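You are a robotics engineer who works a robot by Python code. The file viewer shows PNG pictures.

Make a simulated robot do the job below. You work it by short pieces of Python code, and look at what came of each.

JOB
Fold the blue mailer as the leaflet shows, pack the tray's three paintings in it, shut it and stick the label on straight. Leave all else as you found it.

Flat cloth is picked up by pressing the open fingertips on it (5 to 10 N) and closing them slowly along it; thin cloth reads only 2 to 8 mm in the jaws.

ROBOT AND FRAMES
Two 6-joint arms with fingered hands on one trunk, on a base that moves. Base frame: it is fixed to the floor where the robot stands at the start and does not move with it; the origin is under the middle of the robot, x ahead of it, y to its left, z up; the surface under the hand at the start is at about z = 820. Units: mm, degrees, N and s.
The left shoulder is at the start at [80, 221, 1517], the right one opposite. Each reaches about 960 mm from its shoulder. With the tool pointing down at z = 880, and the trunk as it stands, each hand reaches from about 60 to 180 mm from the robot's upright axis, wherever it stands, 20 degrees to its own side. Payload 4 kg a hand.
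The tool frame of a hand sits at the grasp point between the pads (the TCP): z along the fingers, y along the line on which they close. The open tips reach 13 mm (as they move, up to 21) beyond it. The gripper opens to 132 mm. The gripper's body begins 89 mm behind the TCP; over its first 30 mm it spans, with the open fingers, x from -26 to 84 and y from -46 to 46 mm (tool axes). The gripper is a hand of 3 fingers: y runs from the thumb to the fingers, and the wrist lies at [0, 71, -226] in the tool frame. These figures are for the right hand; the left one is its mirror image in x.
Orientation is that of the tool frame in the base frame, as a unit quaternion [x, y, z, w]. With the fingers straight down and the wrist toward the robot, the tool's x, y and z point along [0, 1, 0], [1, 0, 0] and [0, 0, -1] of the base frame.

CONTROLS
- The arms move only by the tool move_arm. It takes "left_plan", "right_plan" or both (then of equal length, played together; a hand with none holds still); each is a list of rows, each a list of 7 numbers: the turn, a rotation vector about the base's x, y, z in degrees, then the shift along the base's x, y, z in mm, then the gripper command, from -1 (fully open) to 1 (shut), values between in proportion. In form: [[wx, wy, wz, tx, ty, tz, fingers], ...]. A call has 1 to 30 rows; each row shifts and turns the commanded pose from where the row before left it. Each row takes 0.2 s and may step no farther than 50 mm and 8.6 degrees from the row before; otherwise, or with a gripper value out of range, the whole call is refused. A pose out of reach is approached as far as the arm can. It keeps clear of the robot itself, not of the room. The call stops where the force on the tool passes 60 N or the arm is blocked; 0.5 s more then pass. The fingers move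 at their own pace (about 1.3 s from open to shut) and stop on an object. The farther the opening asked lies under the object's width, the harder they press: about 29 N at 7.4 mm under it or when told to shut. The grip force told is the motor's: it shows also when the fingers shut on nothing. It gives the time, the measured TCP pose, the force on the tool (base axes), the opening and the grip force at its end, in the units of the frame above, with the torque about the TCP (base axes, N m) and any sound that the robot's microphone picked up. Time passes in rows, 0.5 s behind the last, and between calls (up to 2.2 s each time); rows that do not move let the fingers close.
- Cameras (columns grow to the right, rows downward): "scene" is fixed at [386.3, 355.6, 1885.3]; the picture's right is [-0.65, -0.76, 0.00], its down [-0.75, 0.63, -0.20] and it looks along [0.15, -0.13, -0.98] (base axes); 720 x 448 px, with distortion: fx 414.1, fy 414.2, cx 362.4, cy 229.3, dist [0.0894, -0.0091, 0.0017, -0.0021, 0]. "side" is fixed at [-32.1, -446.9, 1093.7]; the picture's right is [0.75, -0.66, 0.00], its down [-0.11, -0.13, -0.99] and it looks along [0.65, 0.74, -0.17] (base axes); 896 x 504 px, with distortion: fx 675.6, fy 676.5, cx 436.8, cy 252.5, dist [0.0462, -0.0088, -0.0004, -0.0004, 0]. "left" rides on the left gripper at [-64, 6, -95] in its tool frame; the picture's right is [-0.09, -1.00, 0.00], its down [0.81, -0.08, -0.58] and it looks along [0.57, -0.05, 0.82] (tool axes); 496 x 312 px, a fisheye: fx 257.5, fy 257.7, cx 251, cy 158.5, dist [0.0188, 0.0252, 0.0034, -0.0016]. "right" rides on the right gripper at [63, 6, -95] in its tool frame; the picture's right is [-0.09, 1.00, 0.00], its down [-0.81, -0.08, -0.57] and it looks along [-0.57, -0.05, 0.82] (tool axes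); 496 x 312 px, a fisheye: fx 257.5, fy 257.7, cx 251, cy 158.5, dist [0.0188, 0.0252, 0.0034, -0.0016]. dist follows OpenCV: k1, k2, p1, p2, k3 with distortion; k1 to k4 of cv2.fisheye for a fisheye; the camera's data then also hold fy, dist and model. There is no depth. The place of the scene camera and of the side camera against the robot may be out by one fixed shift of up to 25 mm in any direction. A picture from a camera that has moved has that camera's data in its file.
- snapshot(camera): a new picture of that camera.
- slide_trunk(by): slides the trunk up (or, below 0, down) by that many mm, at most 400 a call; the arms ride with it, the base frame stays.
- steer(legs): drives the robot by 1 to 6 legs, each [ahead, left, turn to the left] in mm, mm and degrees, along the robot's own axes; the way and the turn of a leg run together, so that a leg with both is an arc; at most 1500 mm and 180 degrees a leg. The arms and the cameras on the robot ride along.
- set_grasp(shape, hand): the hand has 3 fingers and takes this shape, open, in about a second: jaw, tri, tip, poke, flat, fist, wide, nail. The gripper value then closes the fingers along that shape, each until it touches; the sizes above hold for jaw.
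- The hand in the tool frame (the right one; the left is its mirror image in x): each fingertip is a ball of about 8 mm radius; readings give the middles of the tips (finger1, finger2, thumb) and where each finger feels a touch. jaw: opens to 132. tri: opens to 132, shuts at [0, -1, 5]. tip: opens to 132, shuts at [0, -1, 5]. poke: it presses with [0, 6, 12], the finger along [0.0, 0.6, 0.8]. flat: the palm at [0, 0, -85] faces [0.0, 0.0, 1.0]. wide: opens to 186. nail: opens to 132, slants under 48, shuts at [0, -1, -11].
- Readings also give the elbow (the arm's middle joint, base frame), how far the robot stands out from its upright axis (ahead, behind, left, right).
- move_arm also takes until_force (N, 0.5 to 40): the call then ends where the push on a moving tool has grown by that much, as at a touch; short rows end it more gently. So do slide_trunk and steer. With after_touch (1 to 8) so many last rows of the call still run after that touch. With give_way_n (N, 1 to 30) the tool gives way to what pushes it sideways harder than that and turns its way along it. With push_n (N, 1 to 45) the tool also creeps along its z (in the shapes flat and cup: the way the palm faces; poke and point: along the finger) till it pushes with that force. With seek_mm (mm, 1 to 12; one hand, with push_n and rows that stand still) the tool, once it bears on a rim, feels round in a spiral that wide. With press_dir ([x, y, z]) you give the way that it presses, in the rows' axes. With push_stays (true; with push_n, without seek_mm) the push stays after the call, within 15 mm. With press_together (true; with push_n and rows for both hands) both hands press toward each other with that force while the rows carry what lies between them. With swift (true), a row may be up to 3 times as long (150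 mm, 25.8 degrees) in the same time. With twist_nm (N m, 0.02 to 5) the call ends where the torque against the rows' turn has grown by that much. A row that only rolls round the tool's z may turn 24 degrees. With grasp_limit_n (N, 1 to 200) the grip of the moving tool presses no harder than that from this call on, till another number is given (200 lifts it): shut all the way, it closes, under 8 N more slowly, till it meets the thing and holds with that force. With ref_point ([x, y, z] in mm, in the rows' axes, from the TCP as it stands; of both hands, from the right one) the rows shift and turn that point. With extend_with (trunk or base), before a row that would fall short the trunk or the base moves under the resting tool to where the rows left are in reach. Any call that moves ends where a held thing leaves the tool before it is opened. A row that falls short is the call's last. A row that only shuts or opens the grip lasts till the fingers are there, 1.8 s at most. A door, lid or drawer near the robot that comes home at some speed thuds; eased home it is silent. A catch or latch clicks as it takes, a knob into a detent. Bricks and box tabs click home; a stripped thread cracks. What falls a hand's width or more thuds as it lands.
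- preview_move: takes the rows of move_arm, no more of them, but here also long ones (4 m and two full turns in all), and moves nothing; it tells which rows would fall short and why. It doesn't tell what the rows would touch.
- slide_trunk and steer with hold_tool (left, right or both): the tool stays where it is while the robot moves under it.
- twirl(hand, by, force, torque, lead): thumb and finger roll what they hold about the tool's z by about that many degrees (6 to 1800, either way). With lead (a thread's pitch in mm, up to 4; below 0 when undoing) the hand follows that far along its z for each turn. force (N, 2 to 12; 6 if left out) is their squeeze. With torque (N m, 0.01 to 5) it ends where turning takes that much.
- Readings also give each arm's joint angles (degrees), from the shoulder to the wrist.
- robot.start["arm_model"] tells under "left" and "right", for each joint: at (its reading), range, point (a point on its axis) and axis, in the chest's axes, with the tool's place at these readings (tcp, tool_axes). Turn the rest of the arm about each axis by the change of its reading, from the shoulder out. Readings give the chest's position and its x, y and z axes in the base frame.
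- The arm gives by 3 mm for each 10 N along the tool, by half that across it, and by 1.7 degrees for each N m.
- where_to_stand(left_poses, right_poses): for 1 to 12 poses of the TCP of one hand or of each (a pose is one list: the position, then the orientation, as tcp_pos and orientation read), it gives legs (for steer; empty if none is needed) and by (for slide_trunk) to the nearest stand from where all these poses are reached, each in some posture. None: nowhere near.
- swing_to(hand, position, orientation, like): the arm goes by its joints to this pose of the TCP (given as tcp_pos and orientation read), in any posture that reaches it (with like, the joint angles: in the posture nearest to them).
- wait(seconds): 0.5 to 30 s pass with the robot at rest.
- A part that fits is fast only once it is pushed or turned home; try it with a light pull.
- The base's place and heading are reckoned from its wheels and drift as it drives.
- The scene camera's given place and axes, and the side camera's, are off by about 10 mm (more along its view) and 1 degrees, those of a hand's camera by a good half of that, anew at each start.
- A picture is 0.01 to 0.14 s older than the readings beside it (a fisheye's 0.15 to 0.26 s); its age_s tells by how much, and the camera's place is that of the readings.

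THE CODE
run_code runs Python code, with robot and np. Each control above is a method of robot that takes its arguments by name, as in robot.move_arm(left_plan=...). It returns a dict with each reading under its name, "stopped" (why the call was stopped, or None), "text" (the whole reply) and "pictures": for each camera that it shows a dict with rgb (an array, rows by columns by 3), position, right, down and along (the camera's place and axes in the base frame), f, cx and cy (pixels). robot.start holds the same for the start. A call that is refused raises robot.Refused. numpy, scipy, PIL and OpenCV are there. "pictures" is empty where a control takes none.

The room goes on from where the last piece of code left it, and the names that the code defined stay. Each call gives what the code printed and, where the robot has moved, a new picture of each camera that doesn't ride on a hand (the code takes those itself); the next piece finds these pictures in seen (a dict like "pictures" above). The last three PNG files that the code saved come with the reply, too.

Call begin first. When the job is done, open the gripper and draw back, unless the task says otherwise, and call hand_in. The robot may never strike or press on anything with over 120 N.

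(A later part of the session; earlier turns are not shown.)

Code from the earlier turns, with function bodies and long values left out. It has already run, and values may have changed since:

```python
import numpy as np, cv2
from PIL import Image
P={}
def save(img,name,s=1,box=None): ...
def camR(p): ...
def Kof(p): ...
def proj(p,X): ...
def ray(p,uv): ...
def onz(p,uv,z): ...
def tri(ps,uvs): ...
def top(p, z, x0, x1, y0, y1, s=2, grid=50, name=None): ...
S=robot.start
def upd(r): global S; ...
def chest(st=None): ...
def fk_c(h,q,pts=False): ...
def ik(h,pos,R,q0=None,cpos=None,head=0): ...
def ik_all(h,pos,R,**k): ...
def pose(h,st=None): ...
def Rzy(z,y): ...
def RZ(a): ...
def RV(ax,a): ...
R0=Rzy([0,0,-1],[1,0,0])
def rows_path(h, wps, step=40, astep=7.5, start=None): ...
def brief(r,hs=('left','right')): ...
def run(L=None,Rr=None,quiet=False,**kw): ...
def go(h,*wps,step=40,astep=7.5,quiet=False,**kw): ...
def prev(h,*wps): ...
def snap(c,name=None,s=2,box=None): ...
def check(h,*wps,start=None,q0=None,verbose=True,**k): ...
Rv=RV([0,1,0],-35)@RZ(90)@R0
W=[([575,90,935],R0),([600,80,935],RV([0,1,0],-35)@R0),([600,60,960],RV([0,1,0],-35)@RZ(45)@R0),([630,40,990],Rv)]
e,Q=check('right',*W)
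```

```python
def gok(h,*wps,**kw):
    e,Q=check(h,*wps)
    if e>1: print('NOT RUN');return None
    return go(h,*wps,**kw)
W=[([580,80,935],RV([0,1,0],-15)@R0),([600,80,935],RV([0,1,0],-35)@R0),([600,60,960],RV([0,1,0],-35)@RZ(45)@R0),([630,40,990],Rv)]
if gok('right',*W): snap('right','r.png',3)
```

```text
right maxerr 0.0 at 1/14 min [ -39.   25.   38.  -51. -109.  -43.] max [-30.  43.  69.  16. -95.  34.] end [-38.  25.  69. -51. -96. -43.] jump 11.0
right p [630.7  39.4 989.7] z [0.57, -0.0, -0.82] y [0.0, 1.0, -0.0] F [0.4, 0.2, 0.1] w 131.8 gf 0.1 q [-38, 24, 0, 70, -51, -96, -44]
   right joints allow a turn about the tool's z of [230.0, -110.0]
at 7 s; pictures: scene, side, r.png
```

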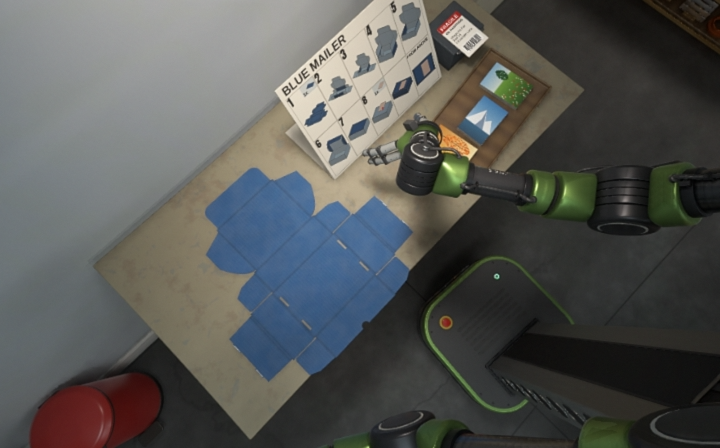

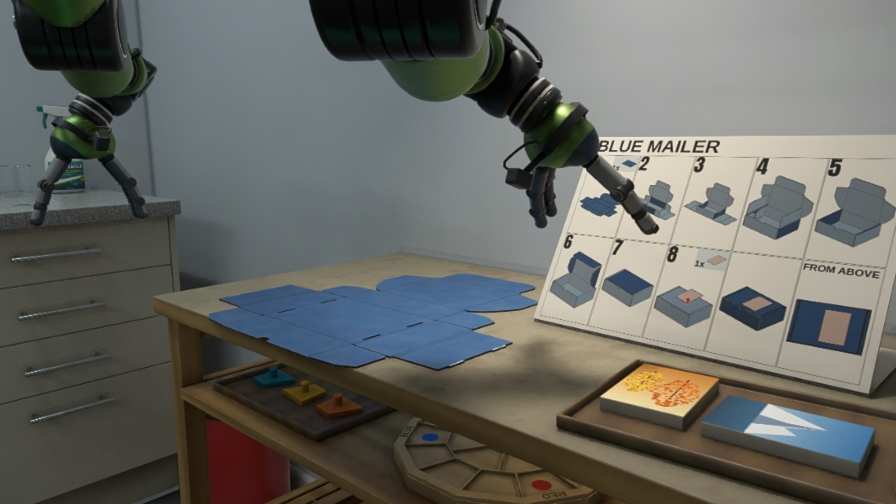

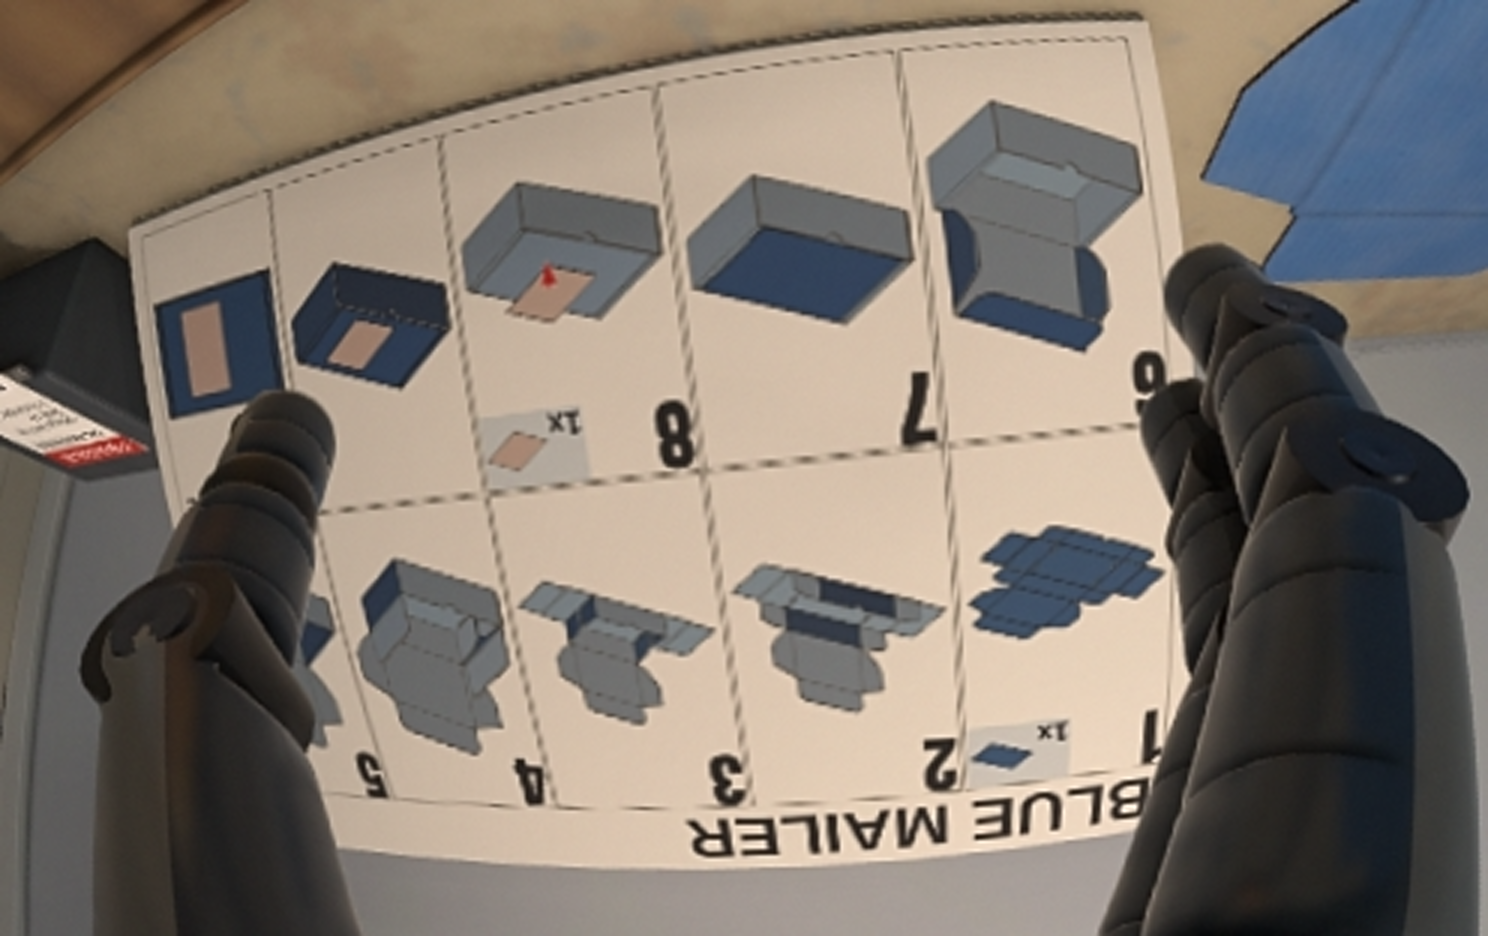

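```python
sc=seen['scene'];sd=seen['side']
TL,e=tri([sc,sd],[[275,91],[594,137]]);print(TL,e)
BL,e=tri([sc,sd,P['right']],[[334,179],[534,319],[1145/3,20/3]]);print(BL,e)
BR,e=tri([sc,sd,P['right']],[[442,76],[869,394],[130/3,228/3]]);print(BR,e)
def rect(p,O,U,V,u0,u1,v0,v1,s=3,name=None):
    uu=u0+np.arange(int((u1-u0)*s))/s;vv=v1-np.arange(int((v1-v0)*s))/s
    X=O+uu[None,:,None]*U+vv[:,None,None]*V
    uv=proj(p,X.reshape(-1,3)).reshape(len(vv),len(uu),2).astype(np.float32)
    im=cv2.remap(p['rgb'],uv[...,0],uv[...,1],cv2.INTER_CUBIC)
    if name: Image.fromarray(im).save(name)
    return im
def unit(v): v=np.array(v,float);return v/np.linalg.norm(v)
LU=unit(BR-BL);LV=TL-BL;LV=unit(LV-LU*(LV@LU));print(LU*100,LV*100)
if gok('right',([685,0,1010],Rv)):
    rect(snap('right'),BL,LU,LV,0,430,0,290,3.4,'a.png')
if gok('right',([690,-100,1010],Rv)):
    rect(snap('right'),BL,LU,LV,0,430,0,290,3.4,'b.png')
if gok('right',([660,-180,930],Rv)):
    rect(snap('right'),BL,LU,LV,220,430,0,140,6,'c.png')
```

```text
[ 858.5  192.9 1087.7] [4.9, 4.9]
[702.1 179.2 822.1] [7.2, 11.9, 16.5]
[ 732.2 -242.2  826.1] [11.3, 7.8, 16.0]
[  7.1 -99.7   1. ] [50.7  4.4 86.1]
right maxerr 0.0 at 0/2 min [-35.  27.  66. -51. -94. -48.] max [-32.  29.  68. -51. -91. -46.] end [-32.  29.  66. -51. -91. -48.] jump 3.0
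right p [ 684.1    1.4 1010.1] z [0.58, 0.0, -0.82] y [0.0, 1.0, 0.0] F [-0.2, 0.8, -1.0] w 131.8 gf 0.0 q [-32, 28, 0, 67, -51, -91, -48]
   right joints allow a turn about the tool's z of [230.0, -110.0]
right maxerr 0.0 at 2/3 min [-29.  21.  71. -51. -90. -58.] max [-22.  26.  78. -50. -86. -51.] end [-22.  21.  78. -50. -86. -58.] jump 4.0
right p [ 689.9 -102.4 1011.5] z [0.57, 0.0, -0.82] y [-0.0, 1.0, 0.0] F [0.0, 0.2, 0.2] w 131.8 gf 0.0 q [-21, 21, 0, 78, -49, -86, -58]
   right joints allow a turn about the tool's z of [240.0, -90.0]
right maxerr 0.0 at 1/3 min [-20.  13.  77. -50. -83. -57.] max [-14.  18.  78. -49. -74. -55.] end [-14.  13.  77. -50. -74. -55.] jump 4.0
right p [ 659.  -179.9  929.8] z [0.57, 0.0, -0.82] y [-0.0, 1.0, 0.0] F [-0.1, 0.2, -0.8] w 131.8 gf 0.0 q [-14, 13, 0, 76, -49, -73, -55]
   right joints allow a turn about the tool's z of [250.0, -80.0]
at 10 s; pictures: scene, side, a.png, b.png, c.png
```

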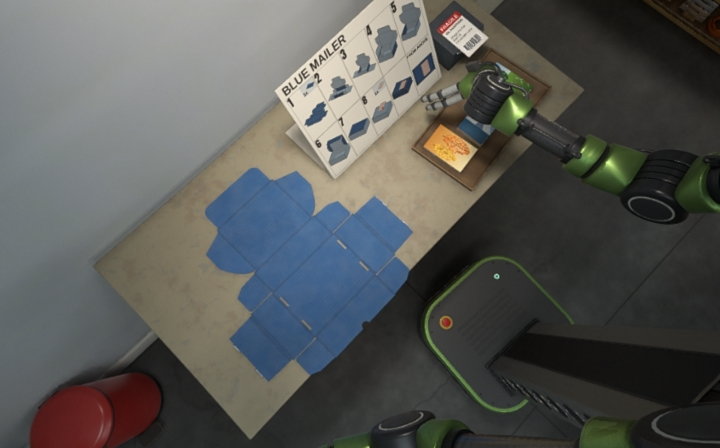

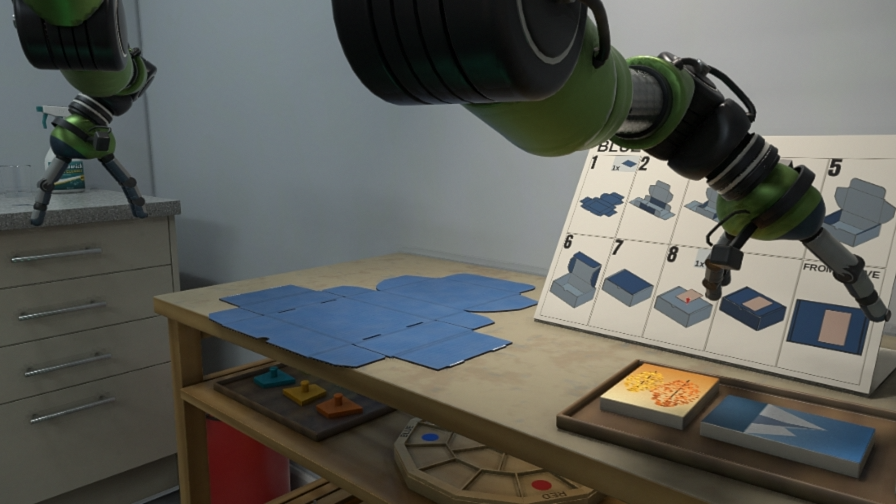

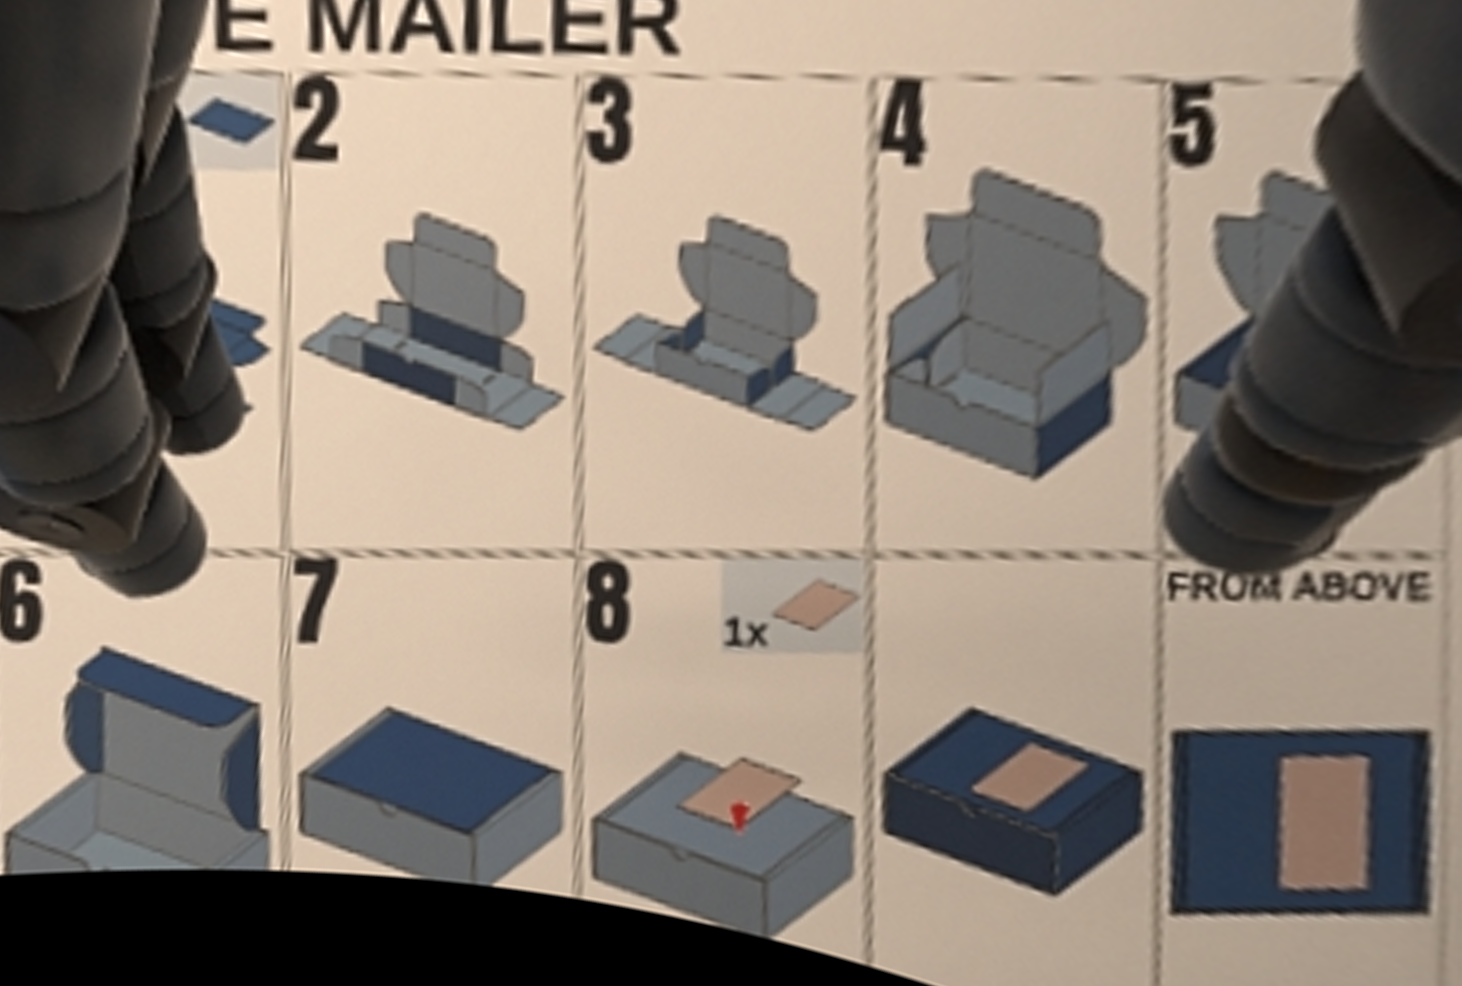

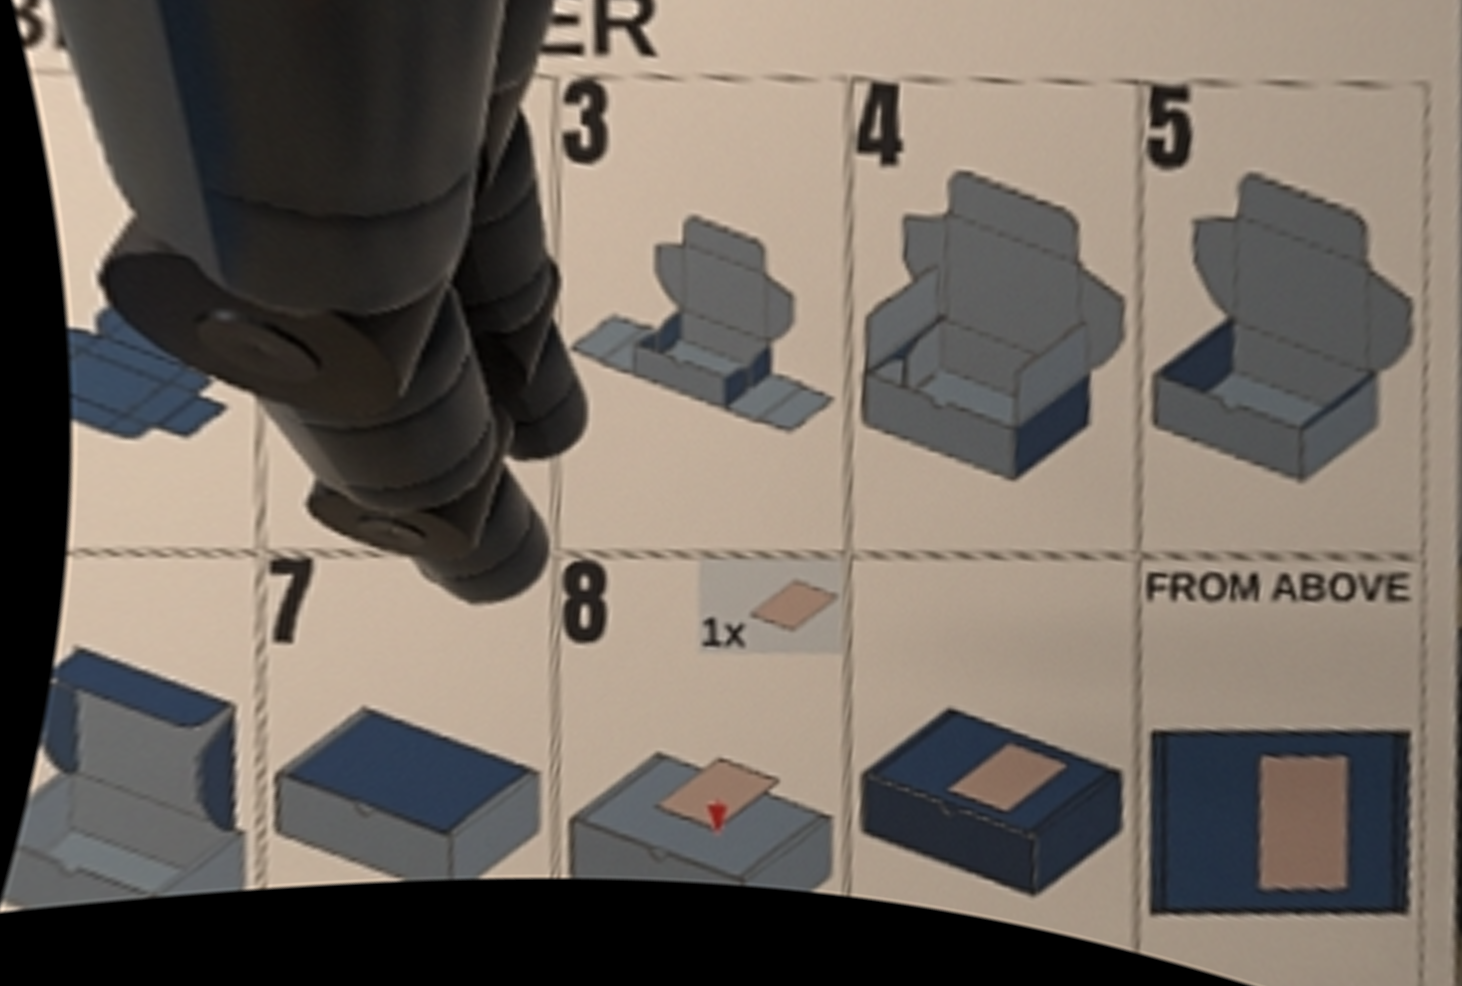

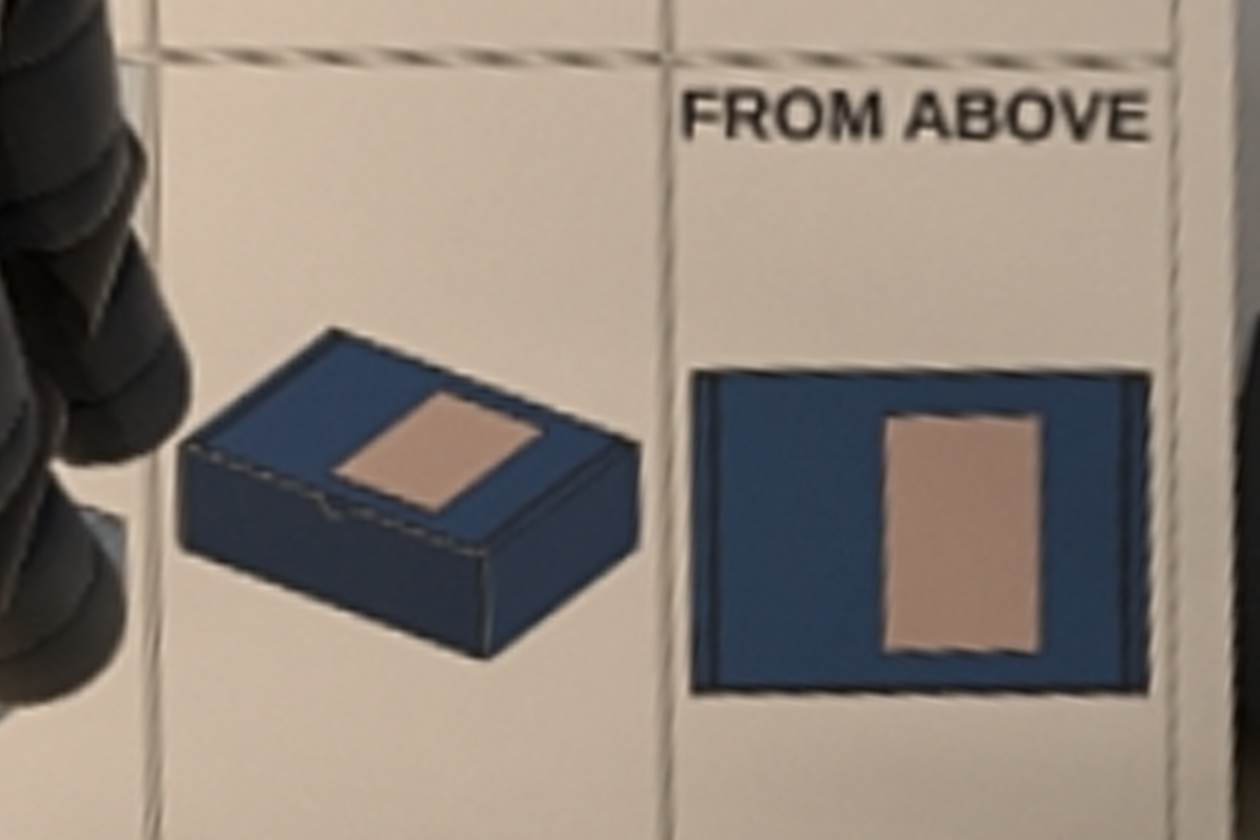

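```python
TRAY=[]
Rt=RV([0,1,0],15)@RZ(90)@R0
r=gok('right',([560,-200,1020],Rv),([480,-200,1020],RZ(90)@R0))
if r: TRAY.append(snap('right','a.png',2.5))
r=gok('right',([640,-330,1040],RZ(90)@R0))
if r: TRAY.append(snap('right','b.png',2.5))
check('right',([560,-250,1000],RV([0,1,0],-35)@RZ(45)@R0),([560,-250,1000],RV([0,1,0],-35)@RZ(-45)@R0),([430,-200,1000],RZ(-135)@R0))
check('left',([300,650,968],RZ(45)@R0),([350,400,1000],RZ(135)@R0));
```

```text
right maxerr 4.3 at 7/8 min [ -15.   -2.   86.  -48. -115.  -96.] max [-13.   8. 111. -44. -78. -59.] end [ -13.    6.  107.  -44. -115.  -96.] jump 9.0
NOT RUN
right maxerr 0.0 at 1/5 min [ -10.   15.   76.  -45. -100. -103.] max [  4.  30.  82. -40. -80. -68.] end [   4.   30.   76.  -41. -100. -103.] jump 11.0
right p [ 638.9 -329.9 1041.1] z [0.0, -0.0, -1.0] y [-0.0, 1.0, -0.0] F [-0.4, -0.5, 0.0] w 131.8 gf 0.0 q [4, 30, 0, 77, -41, -100, -104]
   right joints allow a turn about the tool's z of [30.0, -70.0]
right maxerr 1.4 at 10/25 min [  -3.  -11.   83.  -39. -115.  -95.] max [ 11.  25. 122.  35. -84. 134.] end [  5. -11. 122.  30. -84. 134.] jump 12.0
left maxerr 97.4 at 6/14 min [  47.   -8.   60.  -35. -115.  -64.] max [  64.   32.  120.   43. -107.  103.] end [  47.   -8.  120.   42. -107.  103.] jump 17.0
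at 12 s; pictures: scene, side, b.png
```

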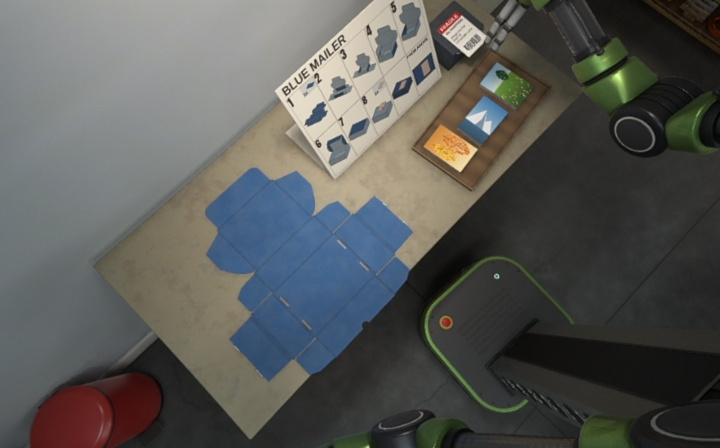

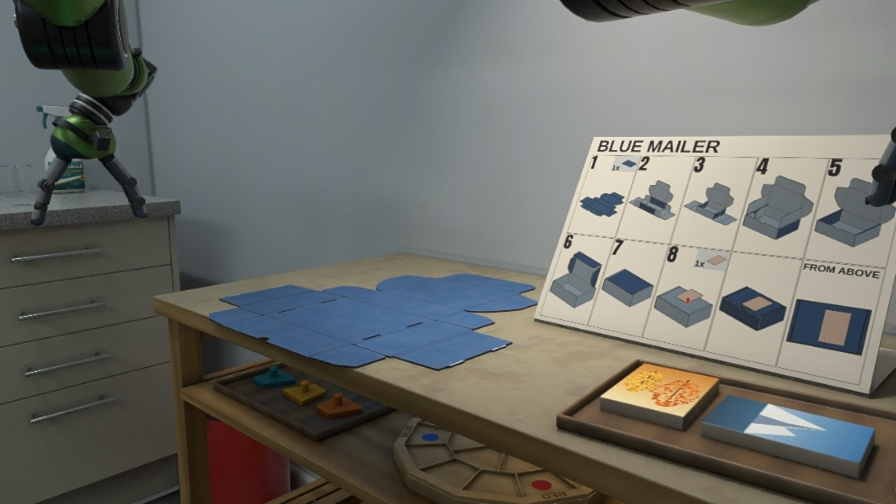

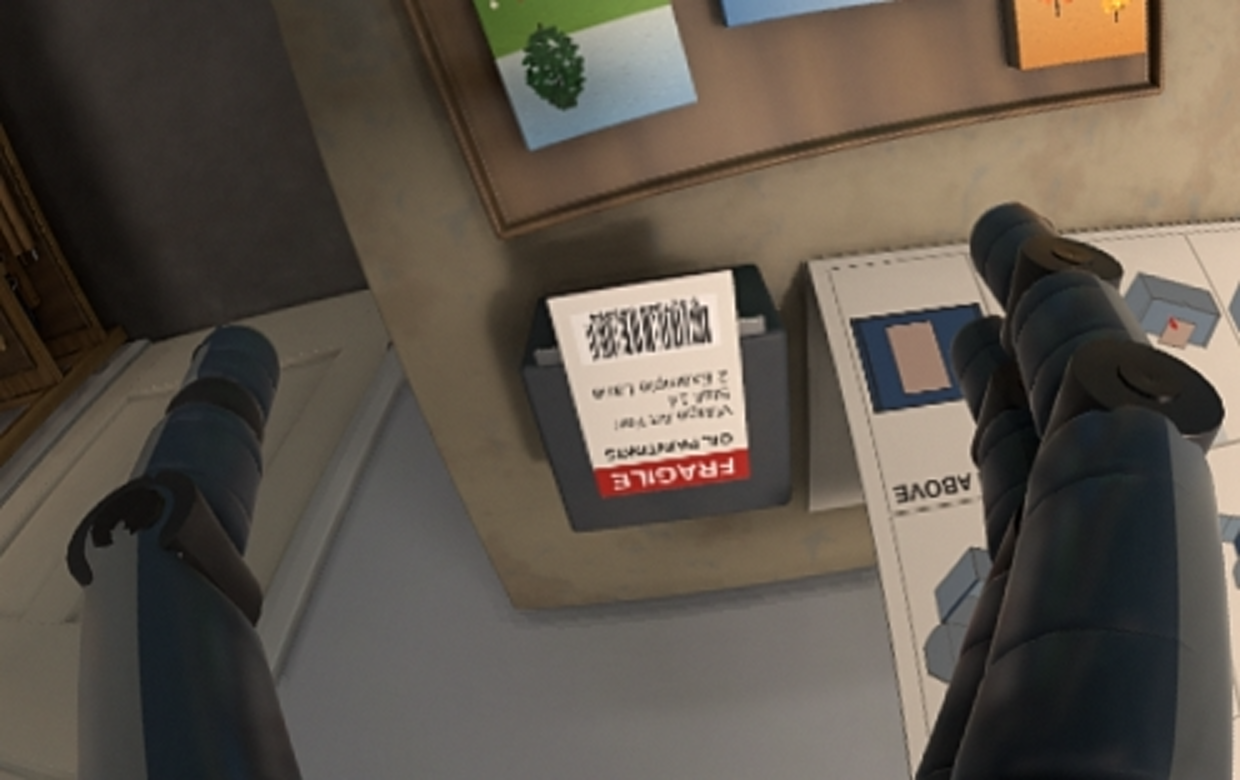

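```python
def gok(h,*wps,**kw):
    e,Q=check(h,*wps,verbose=False)
    if e>1.5:
        check(h,*wps);raise RuntimeError('path out of reach, not run')
    return go(h,*wps,**kw)
def fk(h,q):
    c,C=chest();C=RZ(S['robot x, y, heading'][2]);T,RT=fk_c(h,q);return c+np.array([2,0,-5.])+C@T,C@RT
def jpath(h,pos,R,qg=None,n=10,show=True):
    q0=np.array(S[h+'_joint angles'],float)
    if qg is None:
        sol=ik_all(h,pos,R);sol=[s for s in sol if np.sign(s[5])==np.sign(q0[5])];qg=min(sol,key=lambda s:np.abs(s-q0).max())
    W=[]
    for i in range(1,n+1):
        p,Rr=fk(h,q0+(qg-q0)*i/n);W.append((p,Rr))
    W[-1]=(np.array(pos,float),R)
    if show: print(h,np.round(qg),[np.round(w[0]).astype(int).tolist() for w in W])
    return W
WR=jpath('right',[430,-230,1020],RZ(-135)@R0)
WL=jpath('left',[430,300,1020],RZ(135)@R0)
```

```text
right [ 11.  -9.   0. 124.  32. -90. 131.] [[663, -317, 1028], [680, -310, 1031], [685, -314, 1040], [676, -324, 1048], [653, -337, 1050], [617, -343, 1045], [573, -338, 1033], [525, -317, 1020], [476, -280, 1014], [430, -230, 1020]]
left [ 24.  -6.   0. 121.  37. -97. 122.] [[315, 735, 961], [365, 723, 963], [404, 702, 971], [432, 672, 979], [450, 632, 985], [460, 582, 989], [462, 523, 992], [458, 455, 995], [448, 380, 1003], [430, 300, 1020]]
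at 12 s; pictures: none, as the robot has not moved
```

```python
r=run(rows_path('left',WL),rows_path('right',WR))
print(r['stands out'])
r=upd(robot.steer(legs=[[0,335,0],[0,0,5.2]]));brief(r);print(r['robot x, y, heading'],r['chest position'])
snap('left','l.png');snap('right','r.png');
```

```text
left p [ 429.6  297.7 1021.3] z [-0.0, 0.0, -1.0] y [-0.71, 0.7, 0.0] F [0.3, -0.3, -0.2] w 131.9 gf 0.2 q [23, -6, 0, 121, 37, -96, 122]
right p [ 431.7 -230.3 1019. ] z [0.0, -0.0, -1.0] y [-0.71, -0.7, 0.0] F [0.6, 0.2, -0.6] w 131.8 gf 0.0 q [11, -9, 0, 123, 32, -89, 131]
   left joints allow a turn about the tool's z of [30.0, -50.0]
   right joints allow a turn about the tool's z of [40.0, -40.0]
[500.0, 290.0, 410.0, 340.0]
left p [ 401.5  666.5 1022.3] z [-0.0, -0.0, -1.0] y [-0.77, 0.64, -0.0] F [-0.4, -0.6, 0.9] w 131.9 gf 0.1 q [23, -6, 0, 121, 37, -96, 122]
right p [ 451.8  142.5 1018. ] z [-0.0, -0.0, -1.0] y [-0.64, -0.76, 0.0] F [-0.2, 0.9, -0.4] w 131.8 gf 0.1 q [11, -9, 0, 123, 32, -89, 131]
[1.7, 329.7, 5.0] [2.9, 334.3, 1516.9]
at 24 s; pictures: scene, side, l.png, r.png
```

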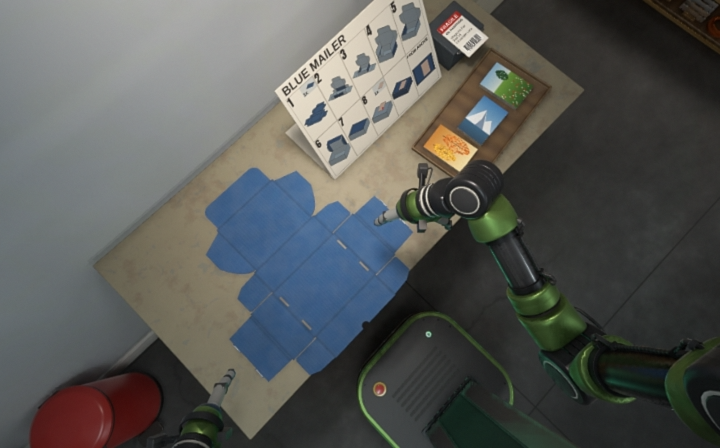

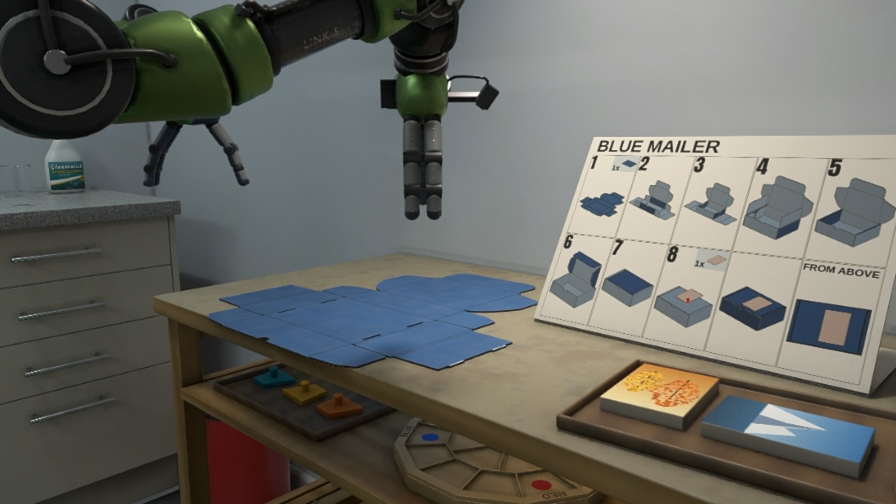

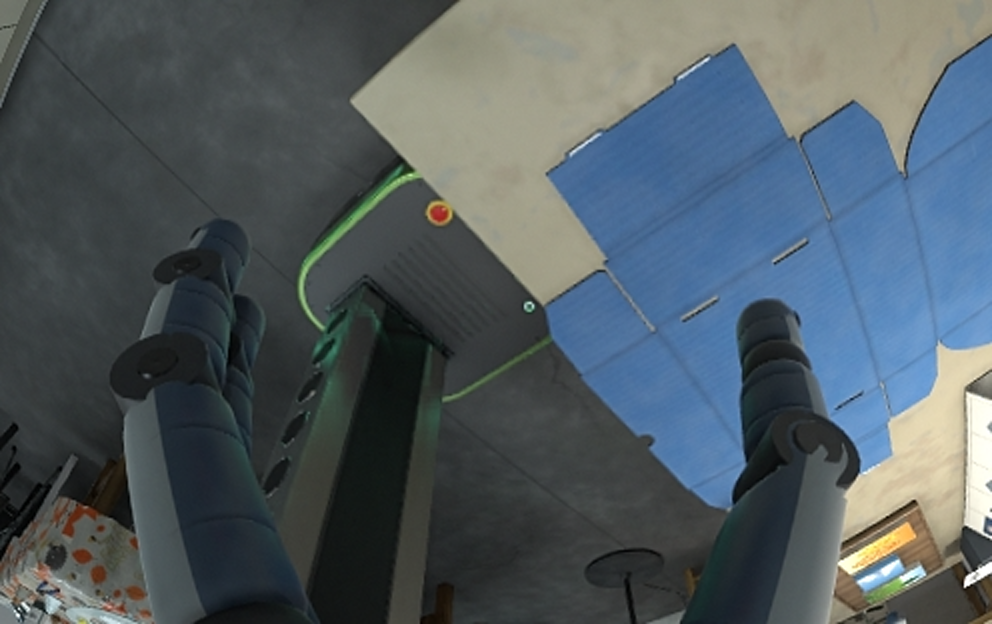

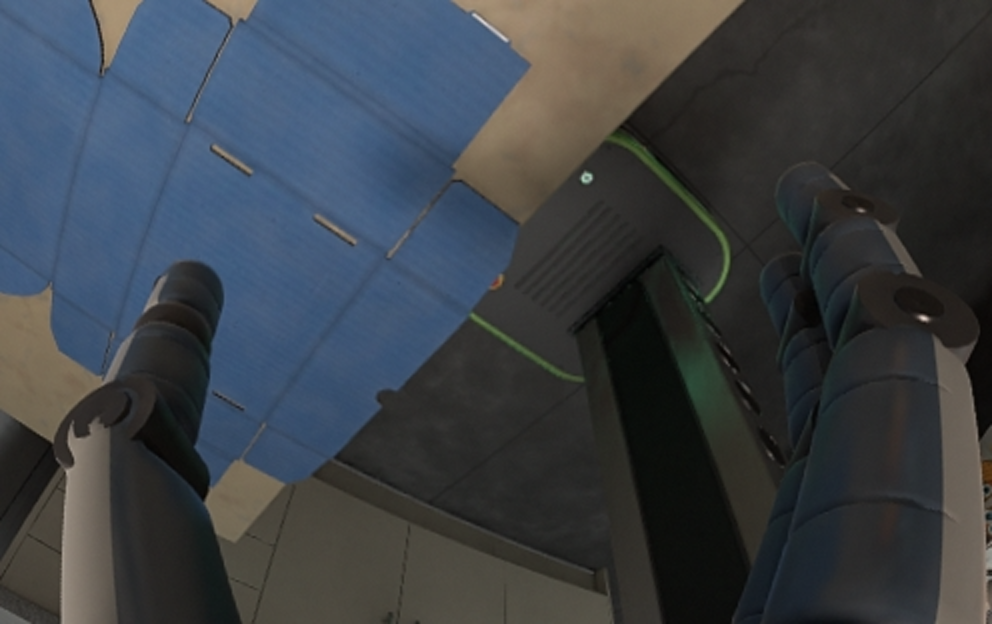

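```python
HD=5.0
H=RZ(HD);O=np.array([512.,378.,0])
def B(u,v,z): return O+H@np.array([u,v,0.])+np.array([0,0,z])
def toB(p): return (np.array(p,float)-O)@H
def Rb(z,y): return H@Rzy(z,y)
def Rd(a): return H@RZ(a)@R0
def go2(WL,WR,step=40,astep=7.5,**kw):
    for h,W in (('left',WL),('right',WR)):
        e,Q=check(h,*W,verbose=False)
        if e>1.5: check(h,*W);raise RuntimeError('path out of reach, not run')
    return run(rows_path('left',WL,step,astep),rows_path('right',WR,step,astep),**kw)
VIEWS=[('left',P['left']),('right',P['right'])]
POSES=[pose('left'),pose('right')]
def view(h,name=None,s=2.5):
    p=snap(h,name,s);VIEWS.append((h,p));POSES.append(pose(h));return p
go2([(B(0,150,960),Rd(170))],[(B(0,-150,960),Rd(-170))])
view('left','l.png');view('right','r.png');
```

```text
left maxerr 16.3 at 4/5 min [ -6.  -7. 106.   7. -88. 132.] max [ 17.  -2. 120.  32. -64. 172.] end [ -6.  -2. 106.   7. -64. 172.] jump 12.0
Traceback (most recent call last):
  File "code15", line 17, in <module>
    go2([(B(0,150,960),Rd(170))],[(B(0,-150,960),Rd(-170))])
    ~~~^^^^^^^^^^^^^^^^^^^^^^^^^^^^^^^^^^^^^^^^^^^^^^^^^^^^^
  File "code15", line 11, in go2
    if e>1.5: check(h,*W);raise RuntimeError('path out of reach, not run')
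                          ^^^^^^^^^^^^^^^^^^^^^^^^^^^^^^^^^^^^^^^^^^^^^^^^
RuntimeError: path out of reach, not run
at 24 s; pictures: none, as the robot has not moved
```

```python
go2([(B(0,170,960),Rd(155))],[(B(0,-170,960),Rd(-155))])
view('left','l.png');view('right','r.png');
```

```text
left p [496.4 546.6 957.6] z [-0.0, -0.0, -1.0] y [-0.94, 0.35, 0.0] F [-0.5, 1.4, -0.2] w 131.9 gf 0.0 q [-3, -2, 0, 105, 16, -67, 156]
right p [527.3 206.4 959. ] z [-0.0, 0.0, -1.0] y [-0.86, -0.5, -0.0] F [0.8, 0.1, -0.2] w 131.8 gf 0.1 q [-3, -2, 0, 105, 15, -67, 156]
   left joints allow a turn about the tool's z of [90.0, -10.0]
   right joints allow a turn about the tool's z of [10.0, -90.0]
at 27 s; pictures: scene, side, l.png, r.png
```

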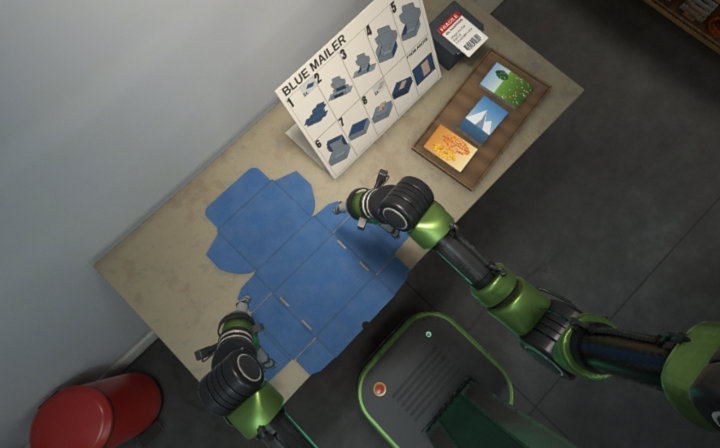

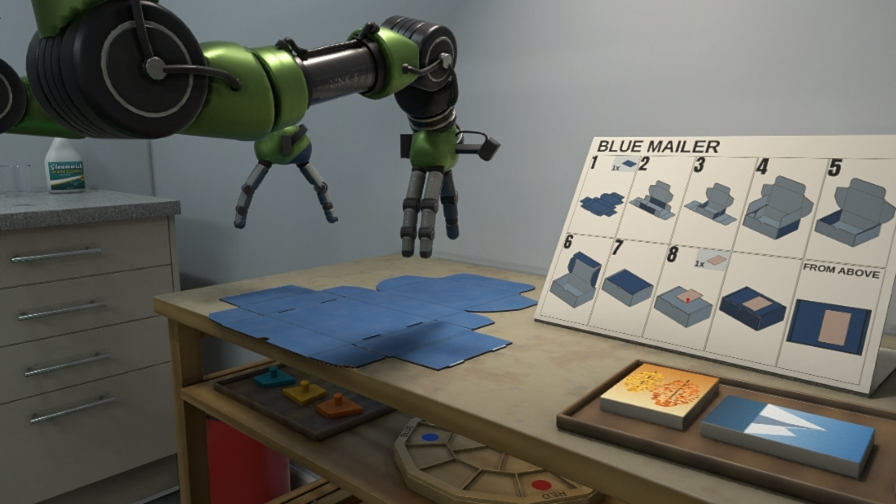

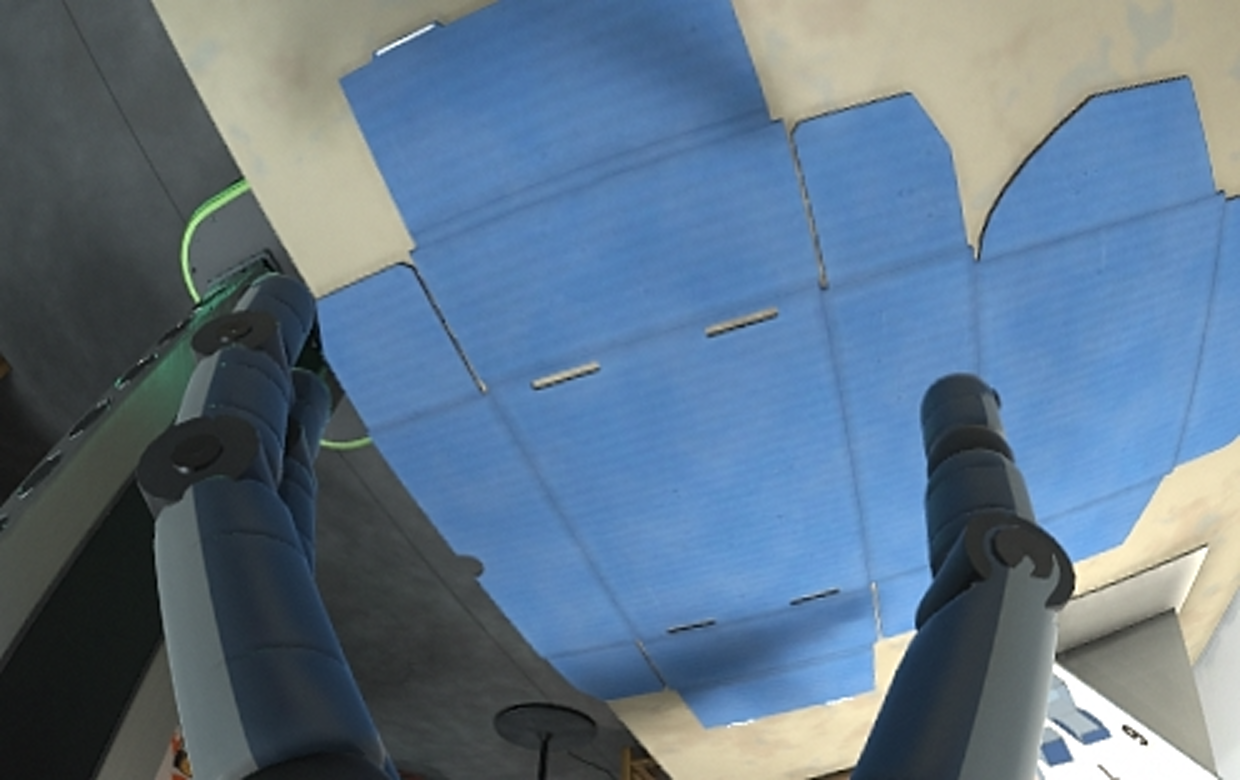

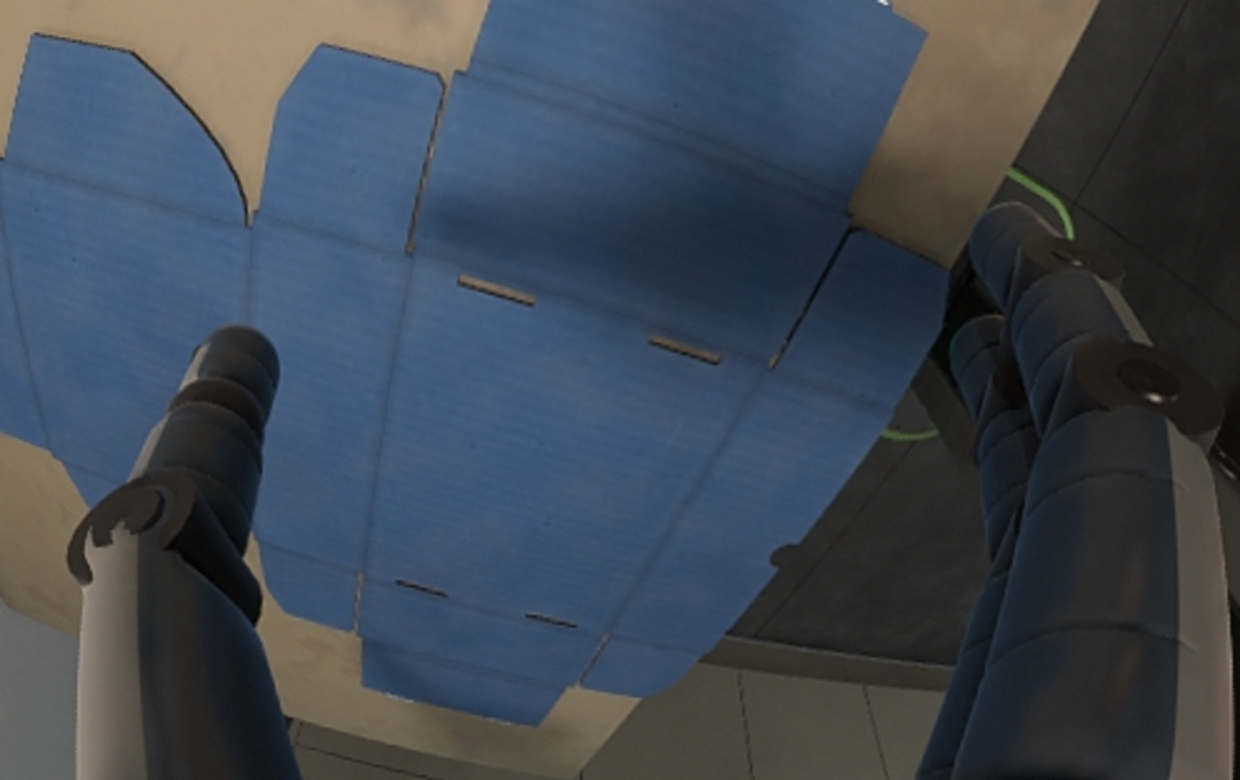

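```python
def topB(p,z,u0,u1,v0,v1,s=2,grid=50,name=None):
    q=dict(p);q['position']=toB(p['position'])
    for k in ('right','down','along'): q[k]=np.array(p[k])@H
    return top(q,z,u0,u1,v0,v1,s,grid,name)
a=topB(P['left'],822,-170,380,-280,280,1.4);b=topB(P['right'],822,-170,380,-280,280,1.4)
Image.fromarray(np.hstack([a,b])).save('a.png')
go2([(B(0,290,900),Rd(155))],[(B(-20,-290,900),Rd(-155))])
view('left','l.png');view('right','r.png');
```

```text
left p [488.8 666.7 901.8] z [0.0, -0.0, -1.0] y [-0.94, 0.34, -0.0] F [-1.6, 0.2, -0.2] w 131.9 gf 0.1 q [15, 0, 0, 94, 28, -64, 134]
right p [517.4  87.3 901.2] z [-0.0, 0.0, -1.0] y [-0.87, -0.5, -0.0] F [-0.2, -0.8, -0.4] w 131.8 gf 0.0 q [16, -3, 0, 97, 28, -64, 134]
   left joints allow a turn about the tool's z of [90.0, -20.0]
   right joints allow a turn about the tool's z of [20.0, -80.0]
at 28 s; pictures: scene, side, a.png, l.png, r.png
```

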